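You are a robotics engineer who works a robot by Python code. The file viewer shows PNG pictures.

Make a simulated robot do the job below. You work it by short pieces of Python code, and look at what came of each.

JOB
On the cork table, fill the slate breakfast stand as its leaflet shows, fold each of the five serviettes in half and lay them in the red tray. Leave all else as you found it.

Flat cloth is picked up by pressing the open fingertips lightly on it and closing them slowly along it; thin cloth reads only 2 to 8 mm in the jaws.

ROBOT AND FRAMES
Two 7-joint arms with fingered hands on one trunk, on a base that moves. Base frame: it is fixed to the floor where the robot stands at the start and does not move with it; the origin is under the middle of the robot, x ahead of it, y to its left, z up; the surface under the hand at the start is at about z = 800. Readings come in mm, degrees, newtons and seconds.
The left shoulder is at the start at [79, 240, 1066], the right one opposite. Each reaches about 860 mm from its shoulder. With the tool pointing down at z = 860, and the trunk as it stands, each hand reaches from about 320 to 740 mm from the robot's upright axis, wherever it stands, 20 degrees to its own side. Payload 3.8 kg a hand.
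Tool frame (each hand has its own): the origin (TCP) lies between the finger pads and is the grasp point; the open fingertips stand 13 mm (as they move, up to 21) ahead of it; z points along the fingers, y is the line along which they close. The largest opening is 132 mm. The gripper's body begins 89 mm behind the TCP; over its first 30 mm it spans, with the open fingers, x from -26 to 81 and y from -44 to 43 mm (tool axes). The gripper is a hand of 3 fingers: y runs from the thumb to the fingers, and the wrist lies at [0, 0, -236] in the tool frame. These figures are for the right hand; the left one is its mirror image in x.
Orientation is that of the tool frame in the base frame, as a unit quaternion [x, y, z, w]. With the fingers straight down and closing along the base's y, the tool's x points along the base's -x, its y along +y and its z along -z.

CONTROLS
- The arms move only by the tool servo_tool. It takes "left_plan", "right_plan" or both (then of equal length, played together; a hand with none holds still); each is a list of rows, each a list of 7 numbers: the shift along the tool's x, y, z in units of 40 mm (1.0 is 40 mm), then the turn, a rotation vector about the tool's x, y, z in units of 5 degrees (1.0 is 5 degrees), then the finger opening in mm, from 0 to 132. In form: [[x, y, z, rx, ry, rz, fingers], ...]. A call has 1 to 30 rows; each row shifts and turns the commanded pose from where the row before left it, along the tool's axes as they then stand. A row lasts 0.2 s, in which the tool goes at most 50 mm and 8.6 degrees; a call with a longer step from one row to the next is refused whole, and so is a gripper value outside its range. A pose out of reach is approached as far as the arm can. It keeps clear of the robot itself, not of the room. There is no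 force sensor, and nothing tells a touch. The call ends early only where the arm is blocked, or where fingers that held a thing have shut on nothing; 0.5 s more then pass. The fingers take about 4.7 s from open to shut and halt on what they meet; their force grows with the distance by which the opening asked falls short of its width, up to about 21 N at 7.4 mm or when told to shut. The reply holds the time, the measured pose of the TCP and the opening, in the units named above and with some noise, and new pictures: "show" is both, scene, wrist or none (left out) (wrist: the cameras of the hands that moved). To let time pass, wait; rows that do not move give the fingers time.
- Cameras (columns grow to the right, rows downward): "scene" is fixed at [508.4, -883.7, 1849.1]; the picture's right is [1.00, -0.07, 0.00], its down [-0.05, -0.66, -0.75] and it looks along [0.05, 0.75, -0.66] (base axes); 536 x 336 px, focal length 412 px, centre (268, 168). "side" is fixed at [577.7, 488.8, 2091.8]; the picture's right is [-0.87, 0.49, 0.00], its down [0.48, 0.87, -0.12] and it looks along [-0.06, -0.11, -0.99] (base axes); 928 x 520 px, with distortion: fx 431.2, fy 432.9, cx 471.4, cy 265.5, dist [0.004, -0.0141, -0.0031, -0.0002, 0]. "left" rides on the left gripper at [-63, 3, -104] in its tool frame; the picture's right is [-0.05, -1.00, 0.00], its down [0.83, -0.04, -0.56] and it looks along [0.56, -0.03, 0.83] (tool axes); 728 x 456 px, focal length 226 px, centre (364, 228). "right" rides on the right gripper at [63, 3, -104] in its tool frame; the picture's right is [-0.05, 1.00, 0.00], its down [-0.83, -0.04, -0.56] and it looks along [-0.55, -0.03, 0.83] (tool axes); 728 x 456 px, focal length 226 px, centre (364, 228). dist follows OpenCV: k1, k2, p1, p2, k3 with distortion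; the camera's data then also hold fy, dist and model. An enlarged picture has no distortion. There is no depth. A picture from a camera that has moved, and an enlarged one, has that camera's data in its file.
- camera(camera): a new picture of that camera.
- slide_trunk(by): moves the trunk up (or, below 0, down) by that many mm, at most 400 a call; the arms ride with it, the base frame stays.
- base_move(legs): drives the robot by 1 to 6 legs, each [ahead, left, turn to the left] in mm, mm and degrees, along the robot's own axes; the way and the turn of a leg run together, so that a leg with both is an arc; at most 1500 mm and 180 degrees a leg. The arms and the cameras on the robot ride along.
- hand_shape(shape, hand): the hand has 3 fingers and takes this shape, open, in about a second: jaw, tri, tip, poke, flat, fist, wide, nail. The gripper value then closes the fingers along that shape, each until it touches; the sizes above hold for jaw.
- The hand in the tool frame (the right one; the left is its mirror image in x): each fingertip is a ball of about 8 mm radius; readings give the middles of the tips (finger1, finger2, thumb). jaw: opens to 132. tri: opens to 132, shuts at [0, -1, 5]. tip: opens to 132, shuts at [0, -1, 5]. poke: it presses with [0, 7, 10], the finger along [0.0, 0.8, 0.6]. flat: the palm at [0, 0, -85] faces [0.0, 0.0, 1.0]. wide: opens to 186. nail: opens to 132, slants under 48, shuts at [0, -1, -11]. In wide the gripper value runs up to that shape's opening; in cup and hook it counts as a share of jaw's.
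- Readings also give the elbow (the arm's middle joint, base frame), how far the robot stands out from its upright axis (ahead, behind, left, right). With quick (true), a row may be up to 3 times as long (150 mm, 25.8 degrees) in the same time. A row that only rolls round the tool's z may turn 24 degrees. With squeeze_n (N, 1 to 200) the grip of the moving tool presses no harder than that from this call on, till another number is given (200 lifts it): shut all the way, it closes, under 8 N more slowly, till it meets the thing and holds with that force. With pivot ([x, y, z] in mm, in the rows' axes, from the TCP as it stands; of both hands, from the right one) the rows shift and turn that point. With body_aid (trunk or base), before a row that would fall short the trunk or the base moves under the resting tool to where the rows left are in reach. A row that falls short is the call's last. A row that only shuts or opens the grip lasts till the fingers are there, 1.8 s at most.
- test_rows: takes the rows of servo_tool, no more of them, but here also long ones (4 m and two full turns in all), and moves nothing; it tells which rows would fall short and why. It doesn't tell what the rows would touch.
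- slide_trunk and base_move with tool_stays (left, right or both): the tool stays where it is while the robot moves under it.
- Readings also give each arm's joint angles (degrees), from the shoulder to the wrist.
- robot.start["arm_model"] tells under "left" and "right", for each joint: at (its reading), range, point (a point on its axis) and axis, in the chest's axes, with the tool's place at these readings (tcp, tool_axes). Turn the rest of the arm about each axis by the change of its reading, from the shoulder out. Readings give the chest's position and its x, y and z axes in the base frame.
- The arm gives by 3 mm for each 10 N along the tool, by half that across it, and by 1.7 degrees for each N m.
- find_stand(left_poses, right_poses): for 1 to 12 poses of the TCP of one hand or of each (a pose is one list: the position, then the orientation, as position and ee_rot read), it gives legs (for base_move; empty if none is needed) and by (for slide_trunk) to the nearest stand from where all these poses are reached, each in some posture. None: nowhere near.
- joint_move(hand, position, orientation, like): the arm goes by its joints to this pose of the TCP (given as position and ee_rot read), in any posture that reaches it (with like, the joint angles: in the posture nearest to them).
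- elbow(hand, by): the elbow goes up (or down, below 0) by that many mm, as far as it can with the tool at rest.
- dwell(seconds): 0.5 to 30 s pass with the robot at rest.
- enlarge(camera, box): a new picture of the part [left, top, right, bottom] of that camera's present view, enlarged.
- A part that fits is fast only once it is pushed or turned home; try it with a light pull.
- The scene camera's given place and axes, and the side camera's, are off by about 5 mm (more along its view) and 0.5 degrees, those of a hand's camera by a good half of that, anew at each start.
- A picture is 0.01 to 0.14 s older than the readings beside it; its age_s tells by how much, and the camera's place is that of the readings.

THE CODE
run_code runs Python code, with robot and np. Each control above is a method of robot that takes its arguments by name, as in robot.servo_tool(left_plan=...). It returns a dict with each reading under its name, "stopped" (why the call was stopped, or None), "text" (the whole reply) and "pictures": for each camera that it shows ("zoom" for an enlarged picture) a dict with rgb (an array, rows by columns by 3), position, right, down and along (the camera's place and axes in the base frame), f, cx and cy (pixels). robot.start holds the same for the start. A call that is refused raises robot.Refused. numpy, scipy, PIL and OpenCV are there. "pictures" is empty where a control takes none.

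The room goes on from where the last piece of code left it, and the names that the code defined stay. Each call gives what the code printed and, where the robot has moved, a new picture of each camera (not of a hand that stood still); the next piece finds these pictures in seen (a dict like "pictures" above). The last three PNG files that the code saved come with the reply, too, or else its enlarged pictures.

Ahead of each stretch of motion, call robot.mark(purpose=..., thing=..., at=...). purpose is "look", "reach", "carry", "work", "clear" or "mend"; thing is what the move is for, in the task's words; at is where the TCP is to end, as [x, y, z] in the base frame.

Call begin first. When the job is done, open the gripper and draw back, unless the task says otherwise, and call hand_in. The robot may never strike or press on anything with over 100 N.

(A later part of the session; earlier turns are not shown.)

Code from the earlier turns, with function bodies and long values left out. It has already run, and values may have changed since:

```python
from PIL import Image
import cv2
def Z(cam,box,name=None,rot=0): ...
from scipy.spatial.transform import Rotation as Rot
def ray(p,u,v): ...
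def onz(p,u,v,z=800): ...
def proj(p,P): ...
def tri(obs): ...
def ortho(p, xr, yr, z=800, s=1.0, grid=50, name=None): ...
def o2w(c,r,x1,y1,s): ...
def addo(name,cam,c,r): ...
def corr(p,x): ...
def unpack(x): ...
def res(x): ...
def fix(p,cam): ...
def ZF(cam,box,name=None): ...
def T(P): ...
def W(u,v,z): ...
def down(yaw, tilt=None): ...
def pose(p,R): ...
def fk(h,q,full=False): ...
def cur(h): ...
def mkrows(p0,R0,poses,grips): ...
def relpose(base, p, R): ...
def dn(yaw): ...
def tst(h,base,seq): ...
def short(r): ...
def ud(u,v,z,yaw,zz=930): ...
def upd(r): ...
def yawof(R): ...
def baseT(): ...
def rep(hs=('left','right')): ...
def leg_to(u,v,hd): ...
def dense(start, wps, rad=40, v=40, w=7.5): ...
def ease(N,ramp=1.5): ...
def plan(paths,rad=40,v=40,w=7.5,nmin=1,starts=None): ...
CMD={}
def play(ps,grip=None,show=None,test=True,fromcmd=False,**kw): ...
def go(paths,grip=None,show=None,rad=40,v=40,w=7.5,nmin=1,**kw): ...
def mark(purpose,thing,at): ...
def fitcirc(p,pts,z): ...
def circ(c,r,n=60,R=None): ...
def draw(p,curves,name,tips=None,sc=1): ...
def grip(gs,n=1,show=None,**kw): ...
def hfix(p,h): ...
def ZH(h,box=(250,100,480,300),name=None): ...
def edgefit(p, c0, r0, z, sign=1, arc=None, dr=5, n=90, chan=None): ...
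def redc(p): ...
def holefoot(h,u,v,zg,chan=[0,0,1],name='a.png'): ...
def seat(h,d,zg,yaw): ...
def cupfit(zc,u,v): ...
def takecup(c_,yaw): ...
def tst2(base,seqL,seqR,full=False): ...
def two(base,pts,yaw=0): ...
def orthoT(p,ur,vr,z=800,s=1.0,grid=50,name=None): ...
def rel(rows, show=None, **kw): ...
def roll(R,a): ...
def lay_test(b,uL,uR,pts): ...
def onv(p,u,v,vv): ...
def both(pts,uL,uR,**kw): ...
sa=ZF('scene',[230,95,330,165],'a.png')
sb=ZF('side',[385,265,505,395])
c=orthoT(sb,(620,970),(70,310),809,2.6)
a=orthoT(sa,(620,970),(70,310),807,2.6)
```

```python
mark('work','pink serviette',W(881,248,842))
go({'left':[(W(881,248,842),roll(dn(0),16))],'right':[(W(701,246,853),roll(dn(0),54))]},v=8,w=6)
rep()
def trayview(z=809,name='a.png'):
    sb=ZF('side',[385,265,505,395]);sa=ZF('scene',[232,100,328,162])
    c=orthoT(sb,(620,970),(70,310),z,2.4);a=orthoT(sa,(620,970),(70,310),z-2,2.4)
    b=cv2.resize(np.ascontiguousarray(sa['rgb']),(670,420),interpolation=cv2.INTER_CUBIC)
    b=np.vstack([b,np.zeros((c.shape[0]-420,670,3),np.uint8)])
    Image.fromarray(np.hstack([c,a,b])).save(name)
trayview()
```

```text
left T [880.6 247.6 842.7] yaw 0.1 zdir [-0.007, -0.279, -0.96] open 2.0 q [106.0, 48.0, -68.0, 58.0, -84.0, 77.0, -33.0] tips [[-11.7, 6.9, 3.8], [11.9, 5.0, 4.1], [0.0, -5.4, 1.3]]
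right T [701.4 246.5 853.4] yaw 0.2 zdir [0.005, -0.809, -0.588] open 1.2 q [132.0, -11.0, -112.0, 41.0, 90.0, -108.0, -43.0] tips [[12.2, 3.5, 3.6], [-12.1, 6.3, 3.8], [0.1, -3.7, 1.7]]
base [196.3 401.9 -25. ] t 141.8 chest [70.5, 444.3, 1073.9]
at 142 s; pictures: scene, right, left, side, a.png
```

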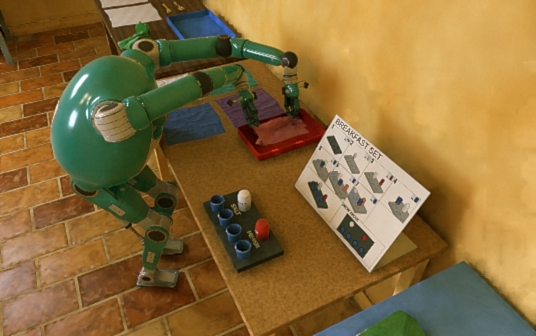

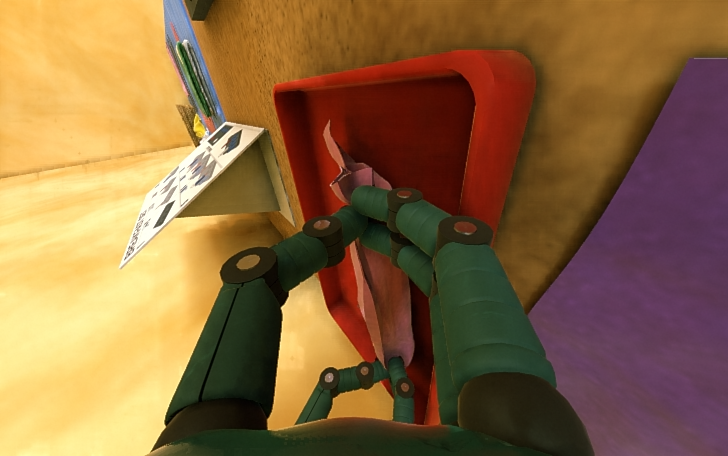

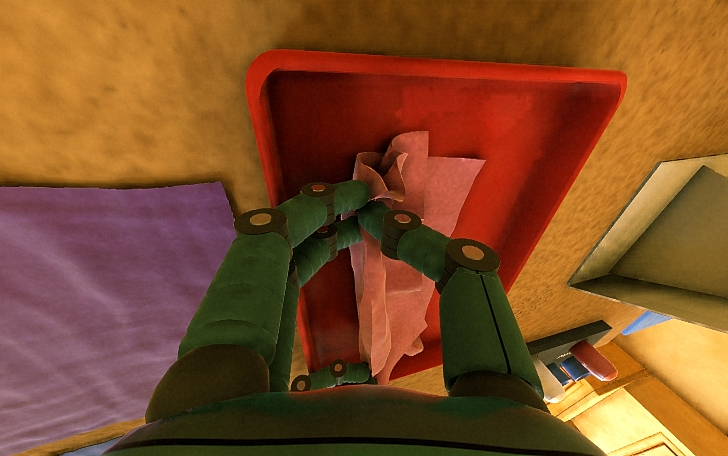

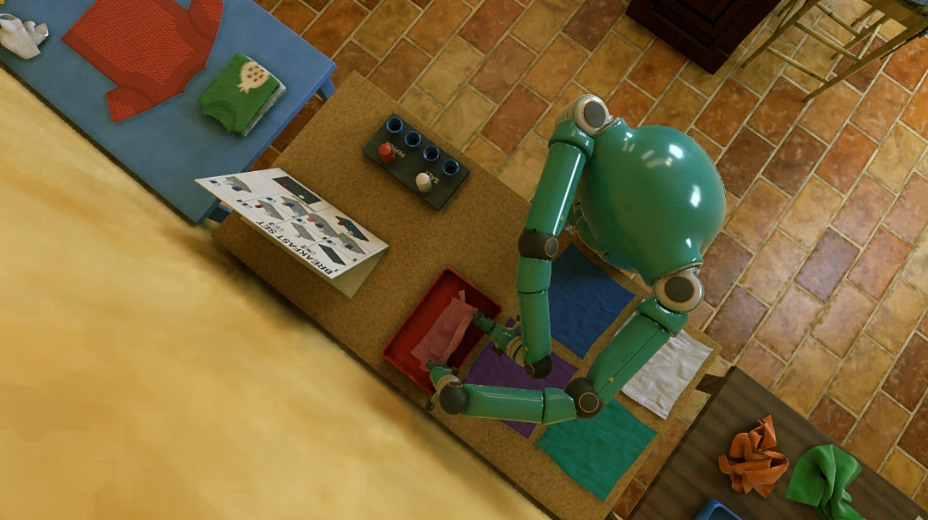

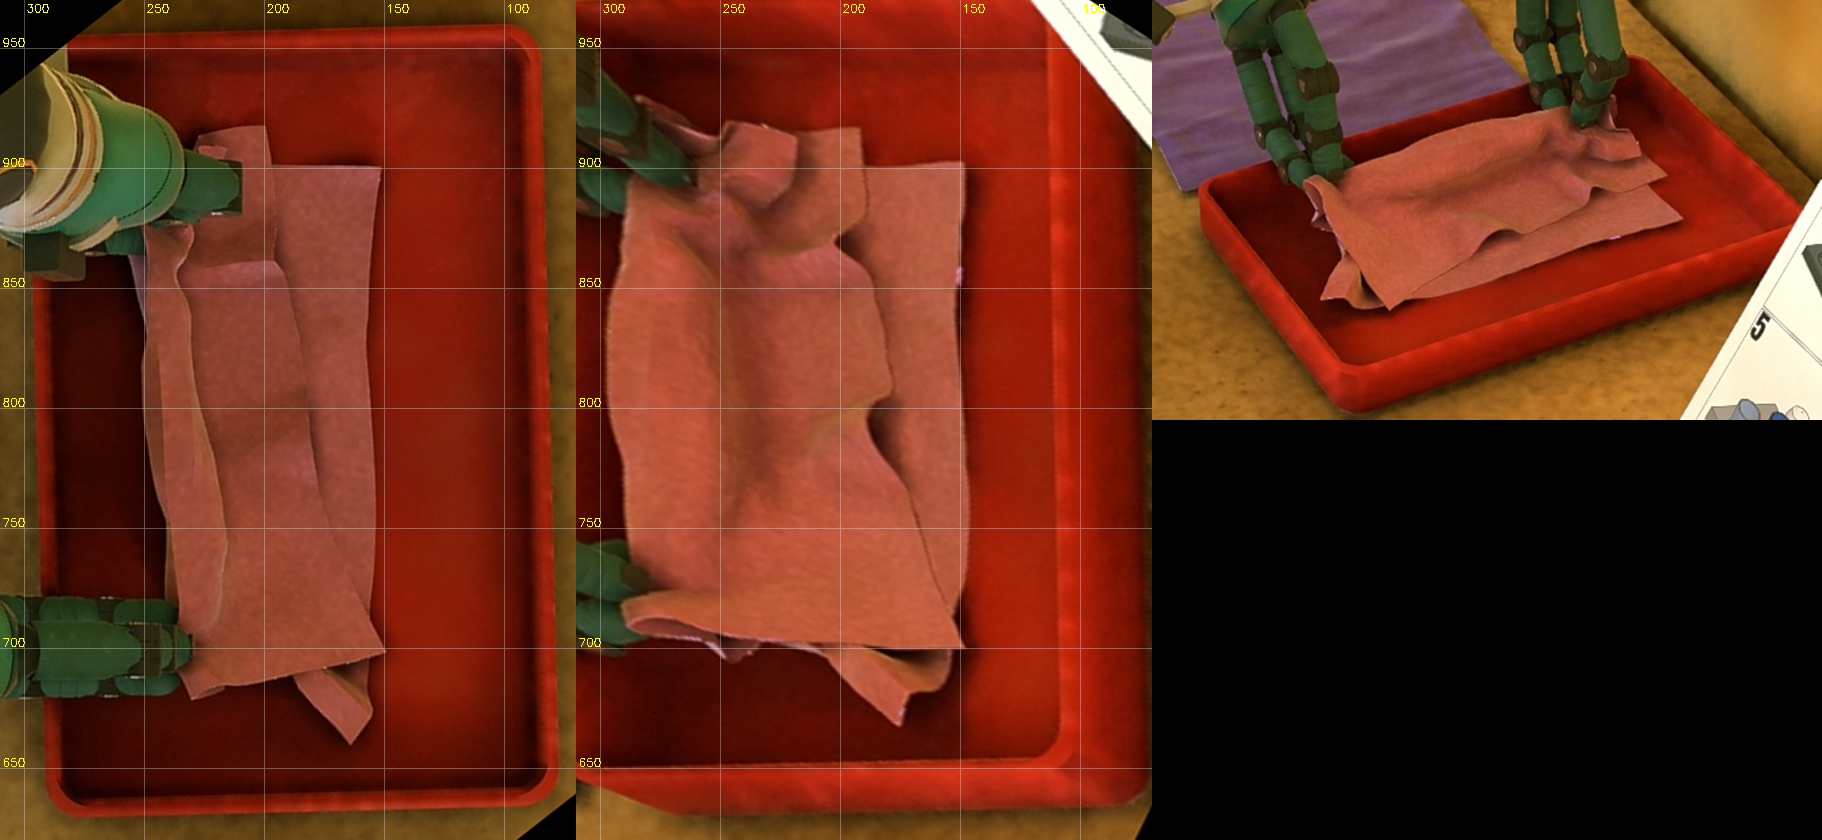

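```python
def both2(pts,uL,uR,**kw):
    return go({'left':[(W(uL,v,z),roll(dn(0),a)) for v,z,a,b in pts],'right':[(W(uR,v,z),roll(dn(0),b)) for v,z,a,b in pts]},**kw)
pts=[(55,940,30,30),(55,917,28,28),(120,903,16,26),(190,870,14,26),(243,842,14,26)]
print(tst2((197,300,-25),[(W(882,v,z),roll(dn(0),a)) for v,z,a,b in pts],[(W(701,v,z),roll(dn(0),b)) for v,z,a,b in pts]))
mark('mend','pink serviette',W(701,55,940))
both2([(215,900,18,45),(158,952,30,30)],881,702,v=18,rad=25)
r=upd(robot.base_move(legs=[leg_to(197,300,-25)]));rep()
sa=ZF('scene',[225,70,335,170],'a.png')
```

```text
every row is in reach
left T [881.7  57.4 951.6] yaw -0.0 zdir [0.001, -0.497, -0.868] open 1.8 q [114.0, 42.0, -62.0, 48.0, -80.0, 76.0, -35.0] tips [[-11.7, 6.9, 3.8], [11.9, 5.0, 4.1], [0.0, -5.4, 1.3]]
right T [702.4  57.5 952.5] yaw -0.2 zdir [-0.004, -0.502, -0.865] open 1.2 q [141.0, 23.0, -101.0, 70.0, 100.0, -98.0, -45.0] tips [[12.2, 3.5, 3.6], [-12.1, 6.3, 3.8], [0.1, -3.7, 1.7]]
base [196.8 299.3 -24.9] t 146.1 chest [109.7, 351.3, 1074.3]
at 146 s; pictures: scene, right, left, side, a.png
```

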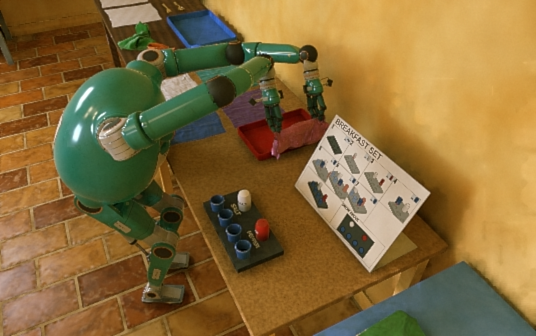

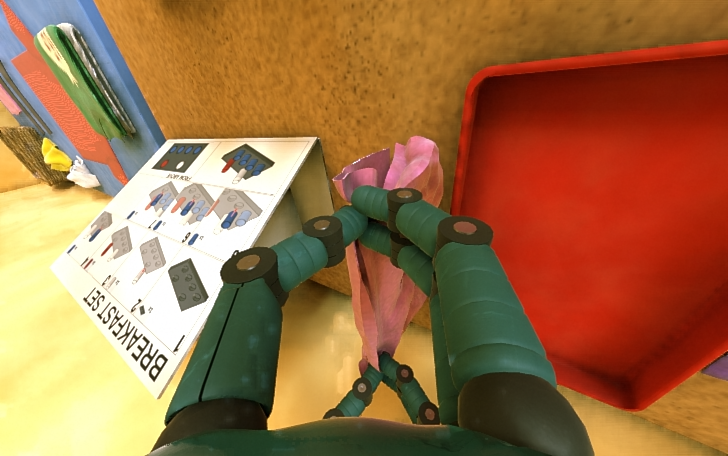

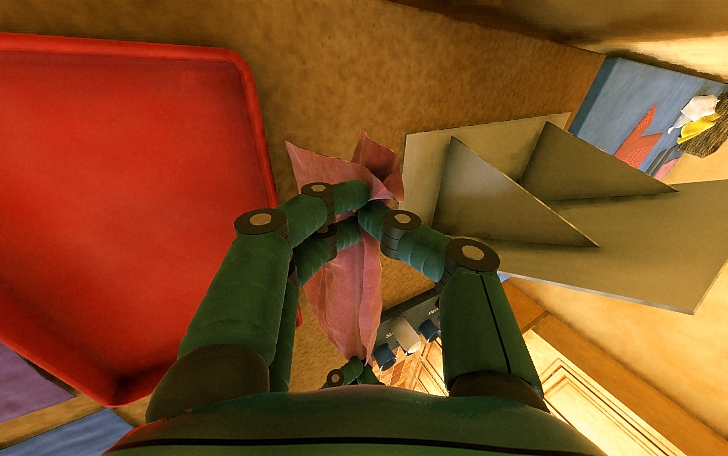

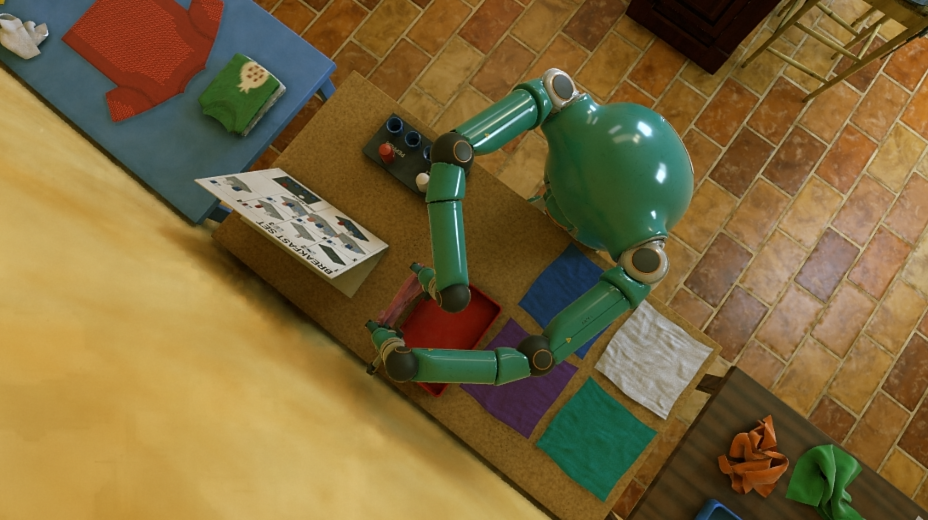

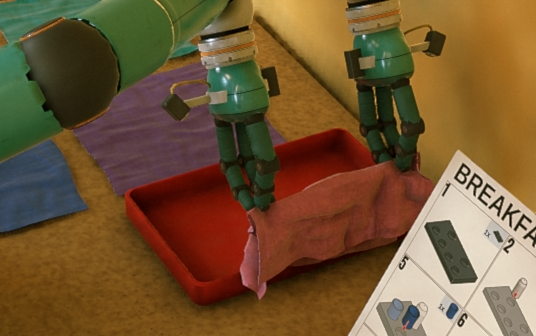

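```python
mark('carry','pink serviette',W(701,243,842))
both2([(60,917,26,20),(120,903,12,20),(190,870,9,22),(240,843,9,22)],882,701,v=15,rad=15)
rep();trayview()
```

```text
left T [880.4 240.1 843.1] yaw -0.1 zdir [0.0, -0.161, -0.987] open 1.8 q [103.0, 60.0, -69.0, 70.0, -85.0, 82.0, -32.0] tips [[-11.7, 6.9, 3.8], [11.9, 5.0, 4.1], [0.0, -5.4, 1.3]]
right T [702.  239.7 844. ] yaw 0.1 zdir [0.004, -0.371, -0.929] open 1.0 q [134.0, -4.0, -98.0, 48.0, 102.0, -93.0, -39.0] tips [[12.2, 3.5, 3.6], [-12.1, 6.3, 3.8], [0.1, -3.7, 1.7]]
base [196.7 299.  -24.9] t 150.0 chest [109.6, 351.6, 1075.0]
at 150 s; pictures: scene, right, left, side, a.png
```

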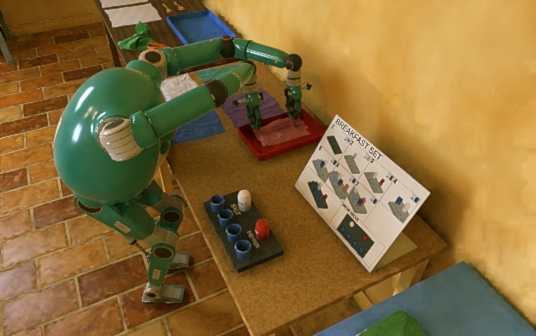

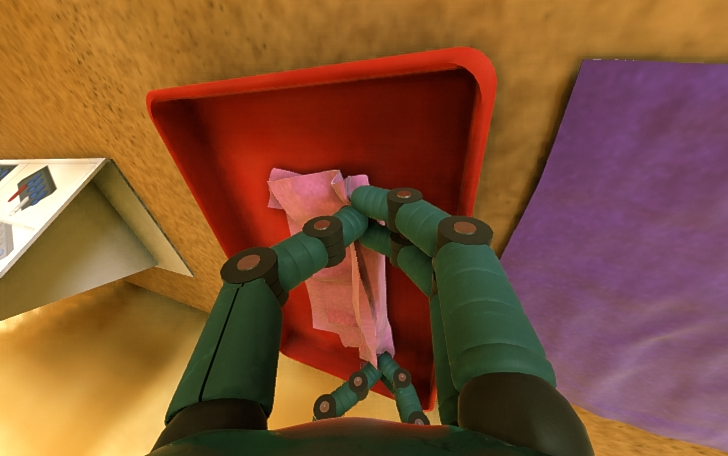

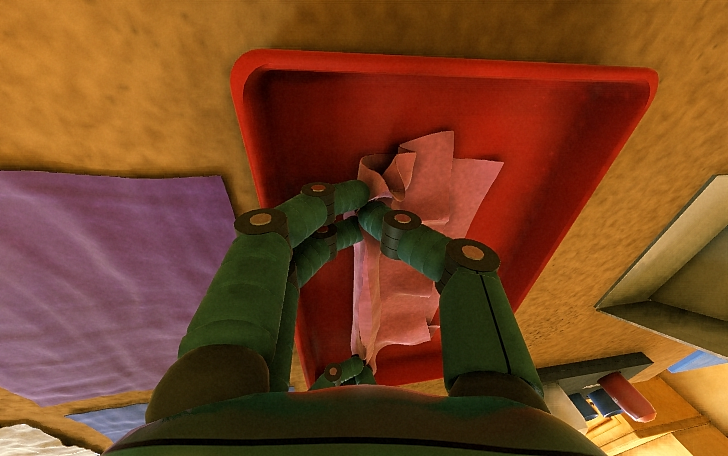

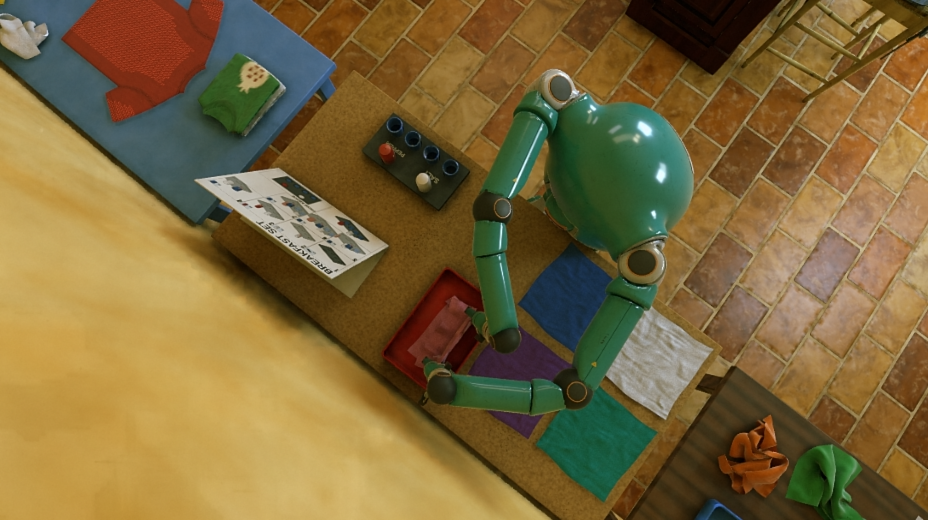

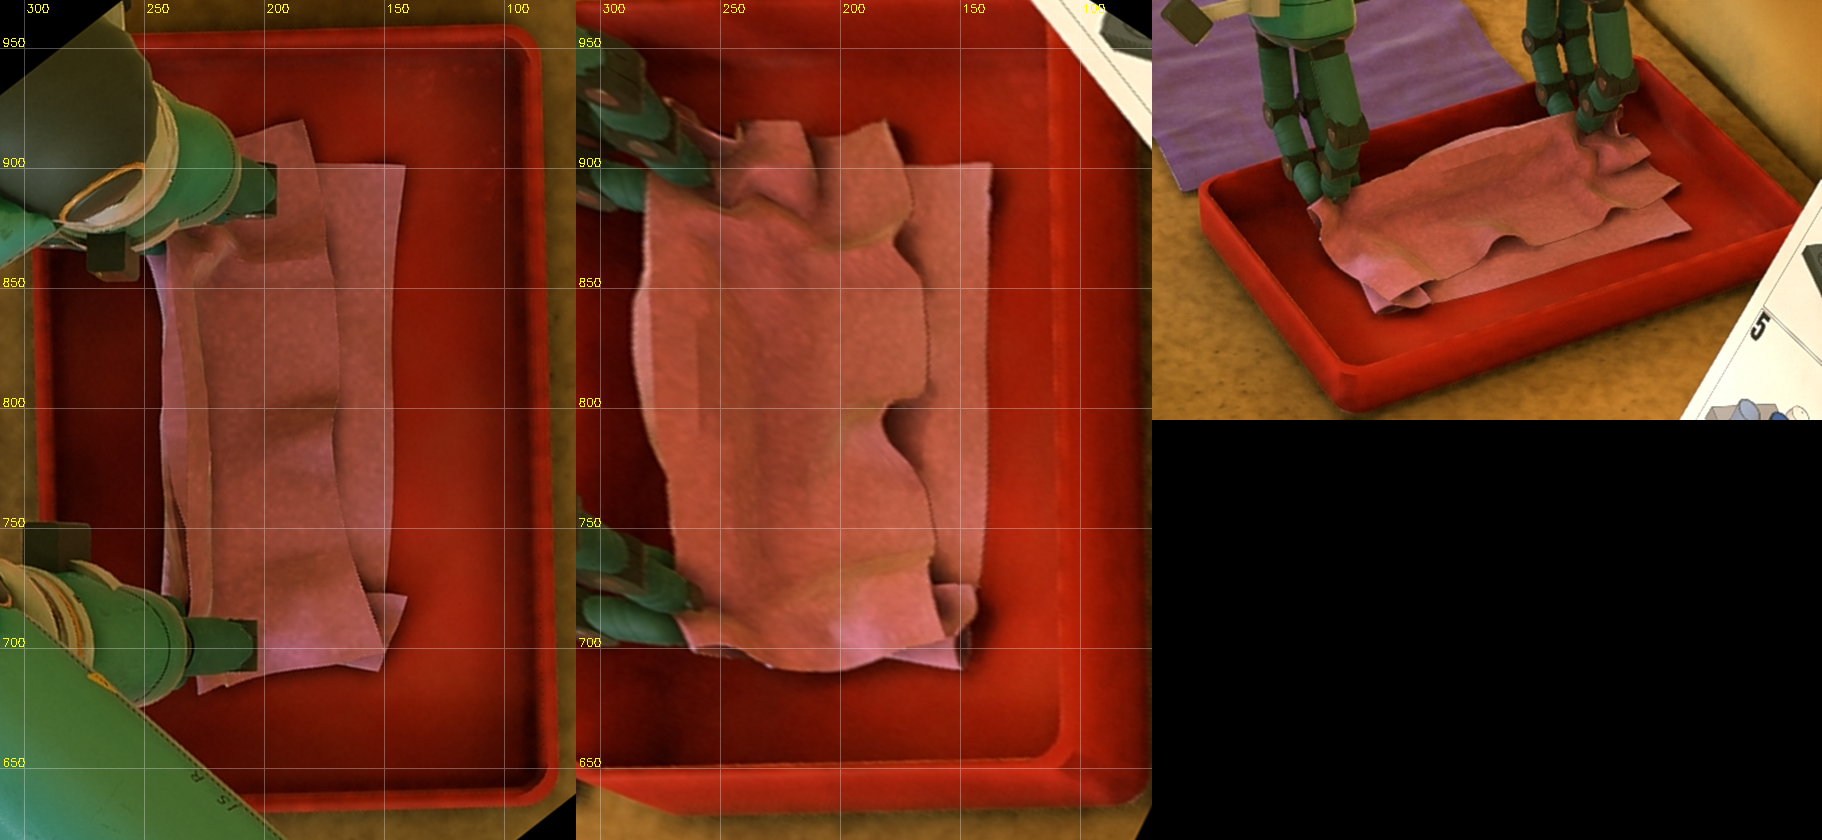

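```python
mark('clear','pink serviette',W(701,262,920))
grip({'left':34,'right':34})
trayview(name='b.png')
go({'left':[(W(881,252,880),roll(dn(0),9)),(W(870,300,925),roll(dn(0),5))],'right':[(W(701,255,880),roll(dn(0),15)),(W(690,300,925),roll(dn(0),0))]},grip={'left':50,'right':50},v=18,rad=20)
rep();trayview()
```

```text
left T [869.3 299.4 925.1] yaw 0.1 zdir [-0.001, -0.087, -0.996] open 50.8 q [109.0, 69.0, -68.0, 77.0, -82.0, 93.0, -32.0] tips [[-12.1, 33.3, 3.9], [12.0, 33.3, 4.5], [-0.6, -34.6, 3.6]]
right T [690.7 300.5 924.6] yaw -0.1 zdir [-0.001, -0.006, -1.0] open 50.2 q [137.0, 6.0, -85.0, 56.0, 110.0, -87.0, -36.0] tips [[12.1, 33.1, 4.8], [-12.2, 32.4, 4.9], [0.0, -34.8, 4.1]]
base [196.8 299.  -24.9] t 153.1 chest [109.5, 351.6, 1075.8]
at 153 s; pictures: scene, right, left, side, b.png, a.png
```

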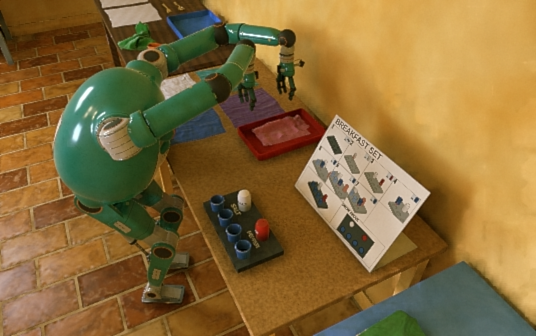

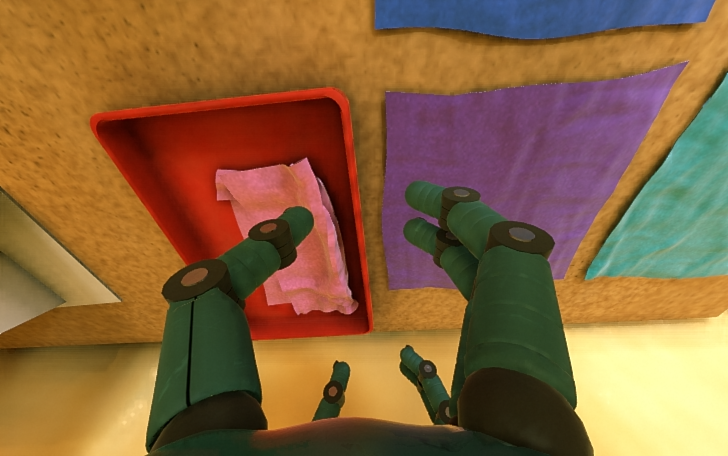

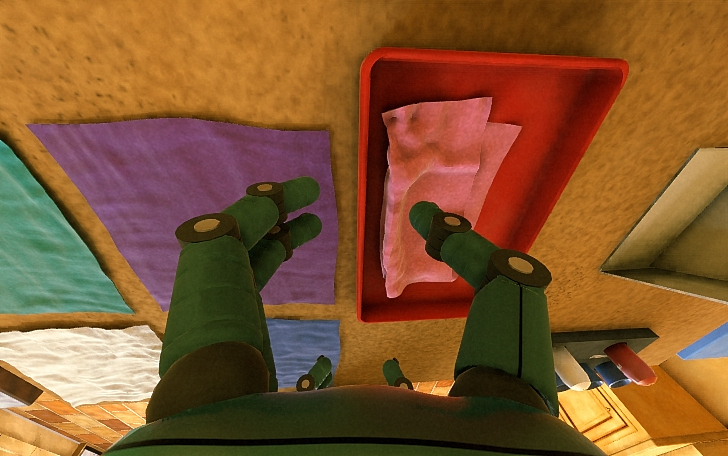

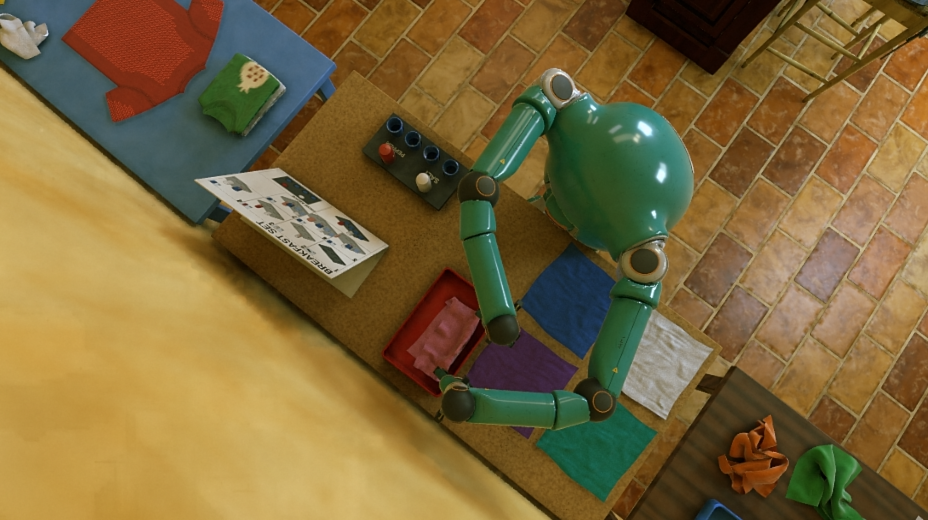

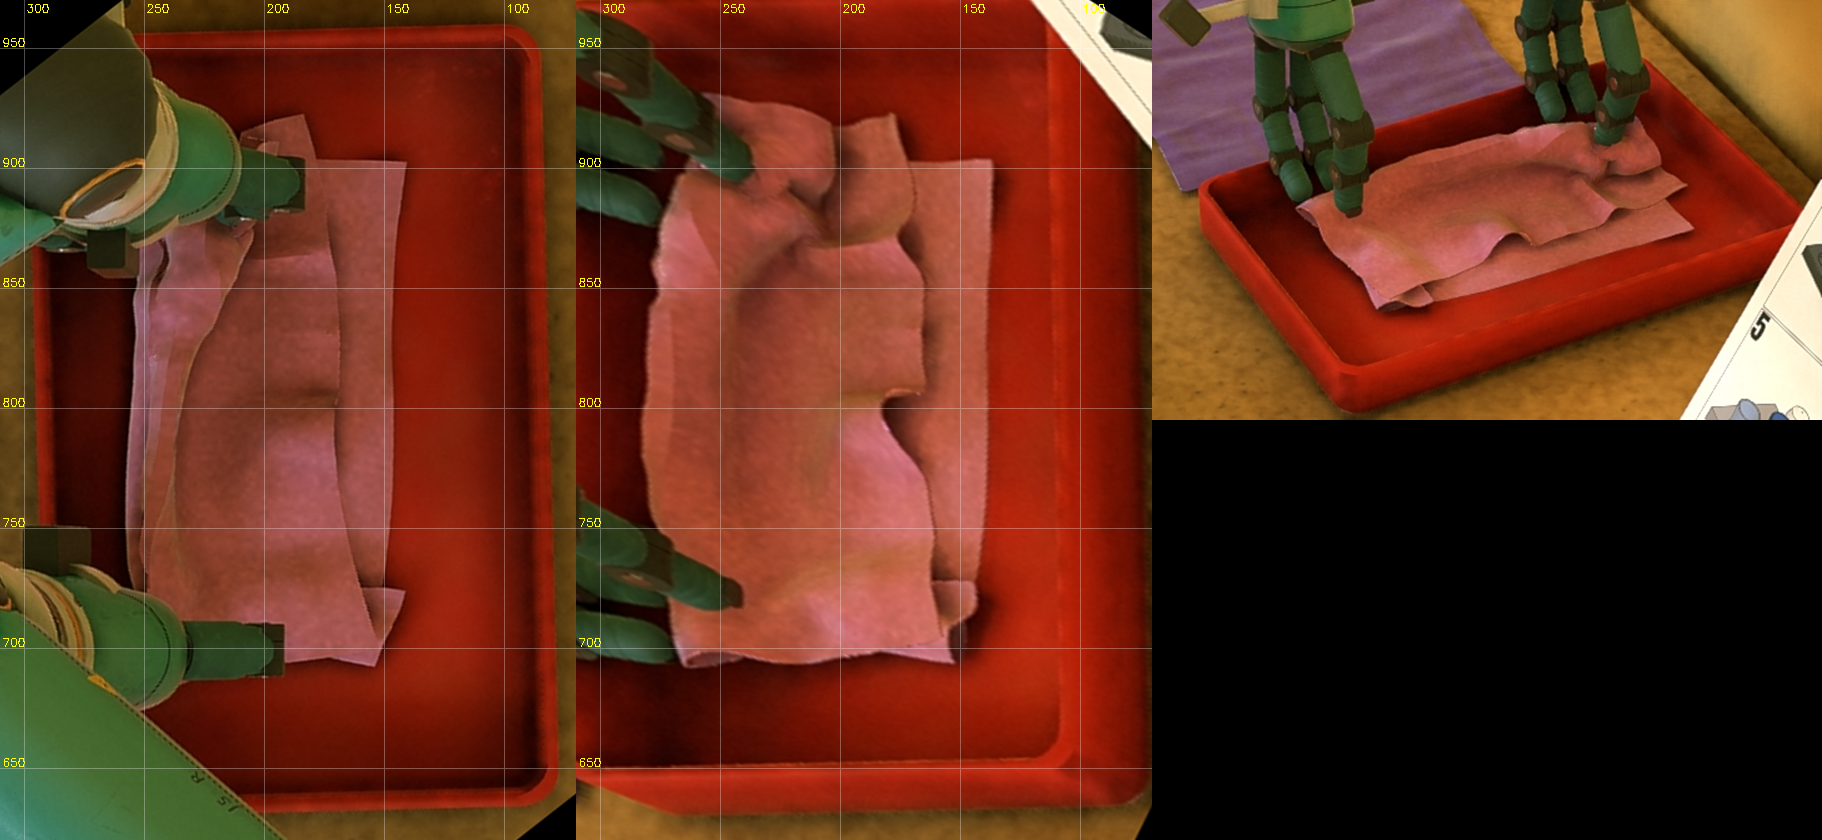

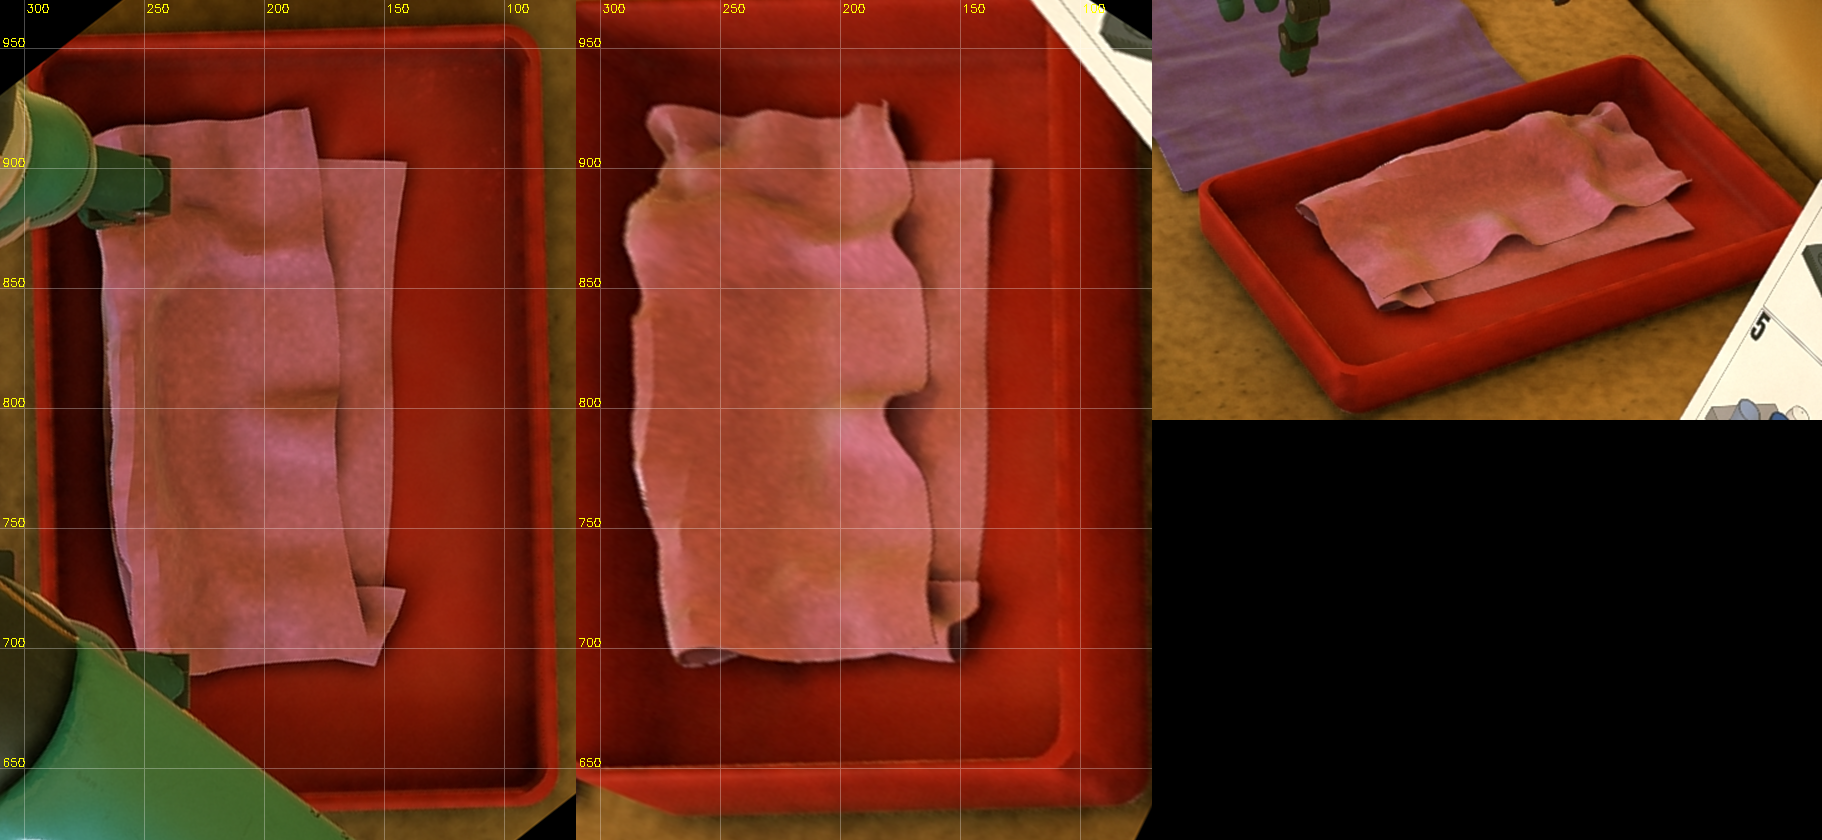

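```python
def ori(yaw=0,pitch=0,rl=0):
    # pitch>0: wrist leans toward the robot (-U) ; rl>0: wrist leans toward +V
    return dn(yaw)*Rot.from_euler('y',-pitch,degrees=True)*Rot.from_euler('x',rl,degrees=True)
print(T(ori(0,20,-12).apply([0,0,1]))*100)
TB=np.array([0,-34.,4])
def thumb(u,v,z,R): return W(u,v,z+8)-R.apply(TB)
_rel0=rel
def rel(rows,show=None,**kw):
    r=_rel0(rows,show,**kw)
    for h,rs in rows.items():
        p,R=CMD[h]
        for q in rs: p=p+R.apply(q[:3]);R=R*Rot.from_rotvec(np.radians(q[3:6]))
        CMD[h]=(p,R)
    return r
def goc(paths,grip=None,rad=40,v=40,w=7.5,nmin=1,**kw):
    return play(plan(paths,rad,v,w,nmin,starts={h:CMD[h] for h in paths}),grip,fromcmd=True,test=False,**kw)
def dev(h): return T(cur(h)[0]-CMD[h][0])
Rt=ori(0,20,-12)
pathL=[(thumb(914,196,850,Rt),Rt),(thumb(914,196,822,Rt),Rt,15),(thumb(914,196,808,Rt),Rt,6)]
pathR=[(thumb(772,157,850,Rt),Rt),(thumb(772,157,822,Rt),Rt,15),(thumb(772,157,805,Rt),Rt,6)]
t=robot.test_rows(left_plan=mkrows(*cur('left'),[x[:2] for x in pathL]+[(thumb(911,156,808,Rt),Rt),(thumb(911,156,880,Rt),Rt)],[50]*5),right_plan=mkrows(*cur('right'),[x[:2] for x in pathR]+[pathR[-1][:2],pathR[0][:2]],[50]*5));print(t['text'])
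```

```text
[ 33.5  20.8 -91.9]
every row is in reach
left fingertips at the last pose, as now bent (base frame): [[763.0, 557.0, 904.0], [743.0, 548.0, 896.0], [782.0, 494.0, 887.0]]
right fingertips at the last pose, as now bent (base frame): [[613.0, 495.0, 866.0], [634.0, 504.0, 875.0], [653.0, 441.0, 858.0]]
at 153 s; pictures: scene, side
```

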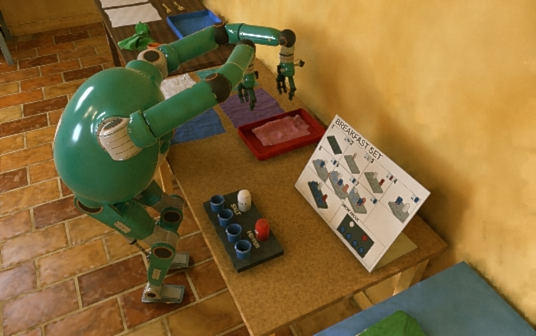

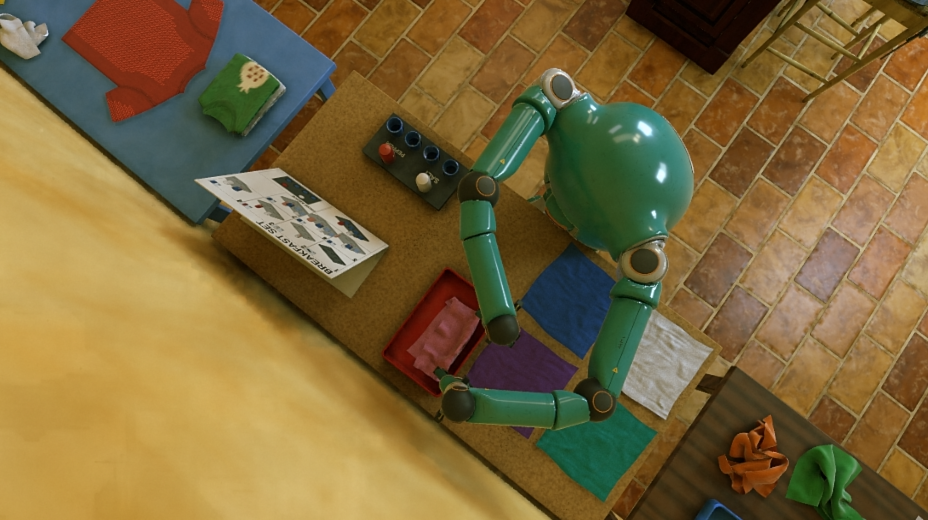

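```python
Rt=ori(0,21,-19)
mark('work','pink serviette',thumb(911,158,808,Rt))
pathL=[(thumb(914,196,850,Rt),Rt),(thumb(914,196,820,Rt),Rt,15),(thumb(914,196,807,Rt),Rt,6)]
pathR=[(thumb(772,157,850,Rt),Rt),(thumb(772,157,820,Rt),Rt,15),(thumb(772,157,803,Rt),Rt,6)]
go({'left':pathL,'right':pathR},rad=15,v=30)
rep();print(dev('left'),dev('right'))
trayview()
```

```text
left T [909.6 226.2 832.2] yaw 0.0 zdir [0.346, 0.32, -0.882] open 48.8 q [111.0, 44.0, -84.0, 64.0, -110.0, 92.0, -16.0] tips [[-12.1, 33.3, 3.9], [12.0, 33.3, 4.5], [-0.4, -31.8, 3.9]]
right T [766.3 187.6 827. ] yaw 0.3 zdir [0.339, 0.326, -0.883] open 49.8 q [116.0, 31.0, -86.0, 80.0, 91.0, -52.0, -44.0] tips [[12.1, 33.1, 4.8], [-12.2, 32.4, 4.9], [0.2, -33.5, 3.6]]
base [196.7 299.  -24.9] t 155.9 chest [108.6, 351.4, 1075.5]
[ 0.9 -0.6  3.3] [-0.3 -0.2  2.1]
at 156 s; pictures: scene, right, left, side, a.png
```

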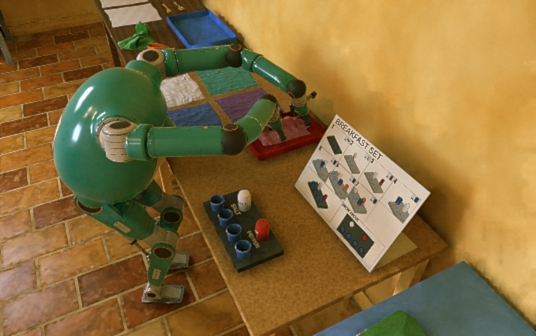

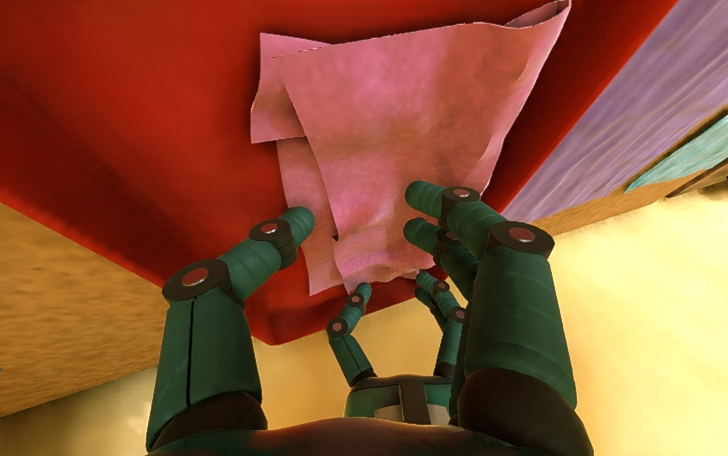

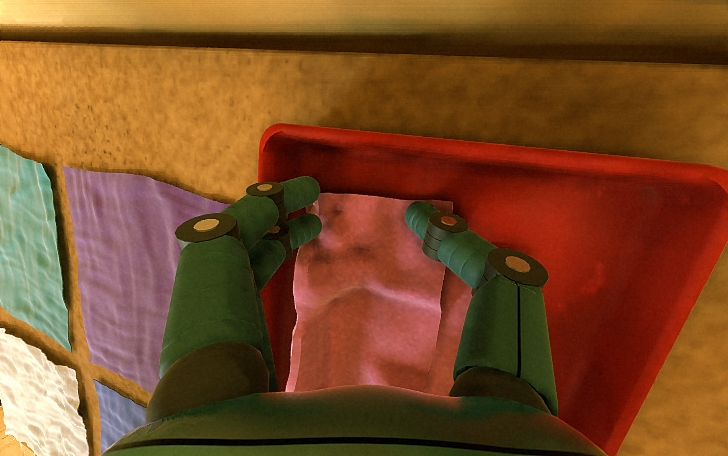

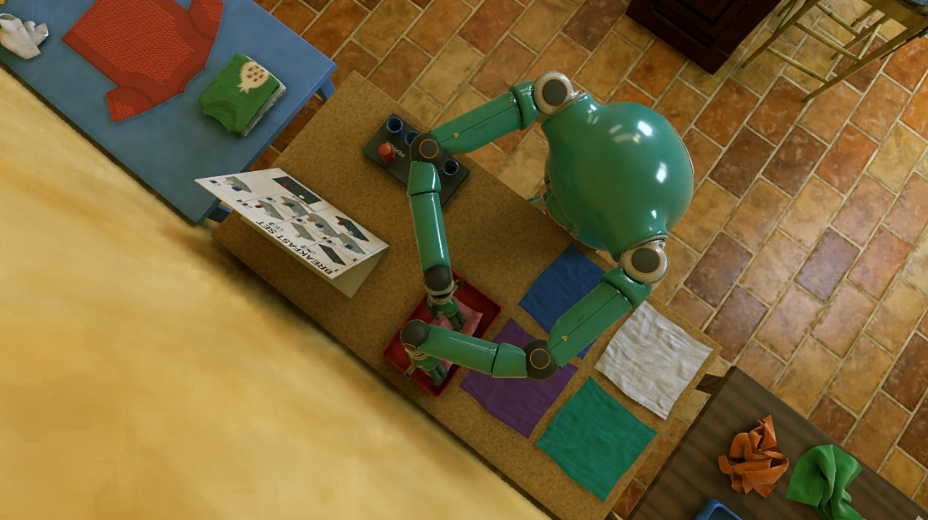

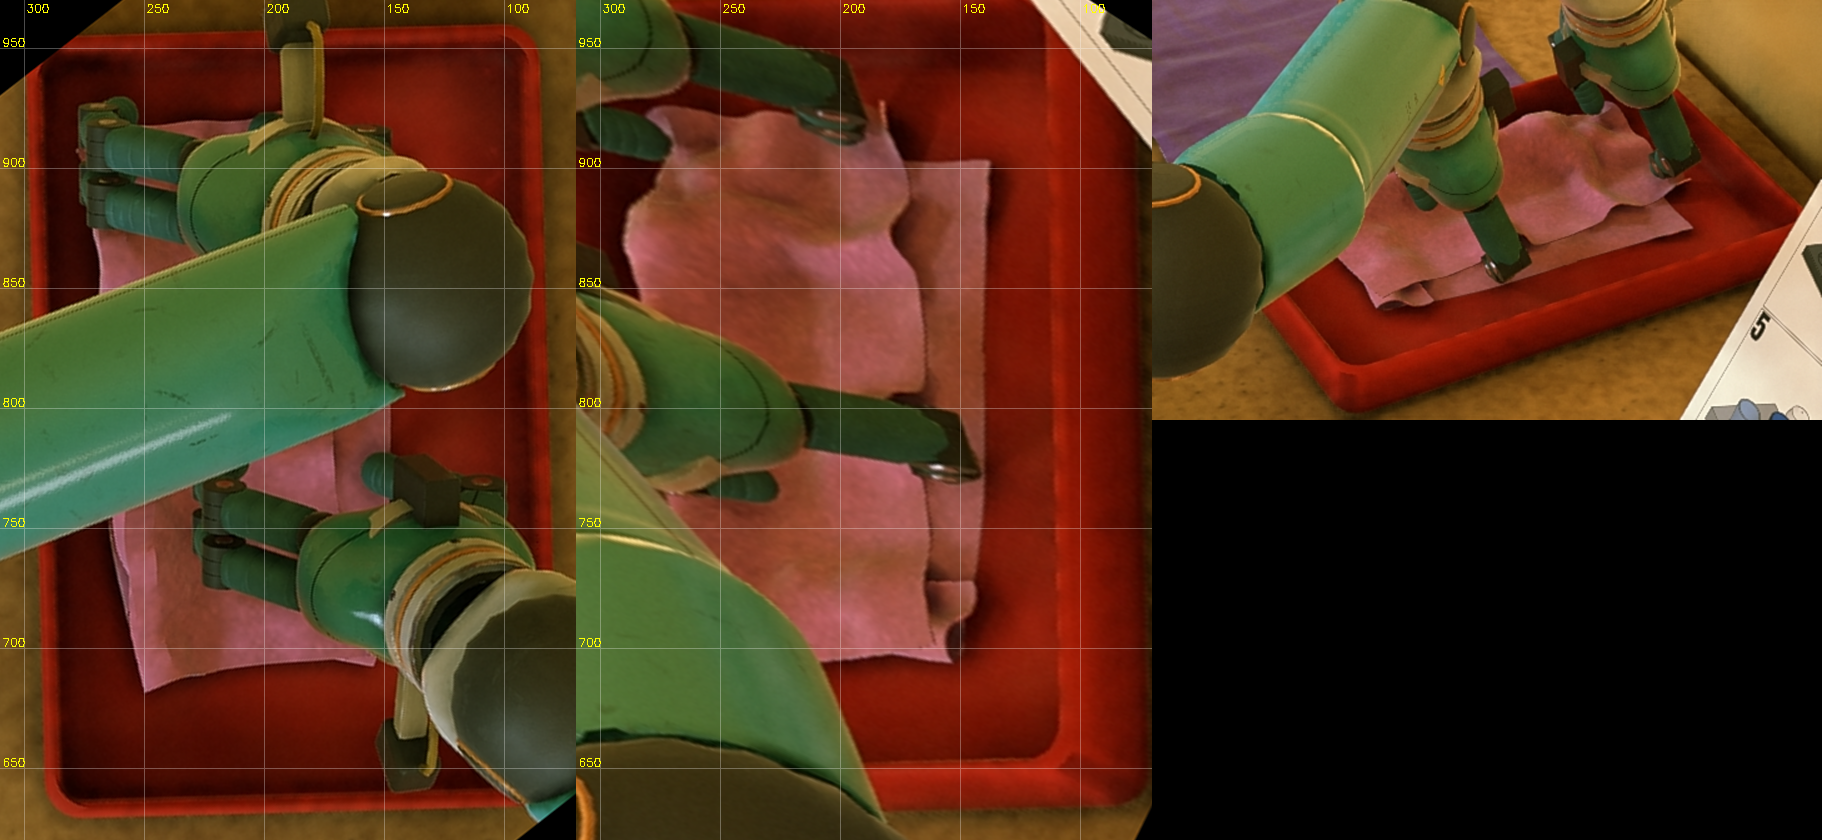

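```python
p0,R0=CMD['left']
goc({'left':[(p0+W(0,-3,1.8),R0),(p0+W(-2,-38,1.8),R0)]},v=6,rad=2)
print(dev('left'),dev('right'));trayview()
```

```text
[0.8 1.7 2.3] [-0.7 -0.3  2.8]
at 161 s; pictures: scene, left, side, a.png
```

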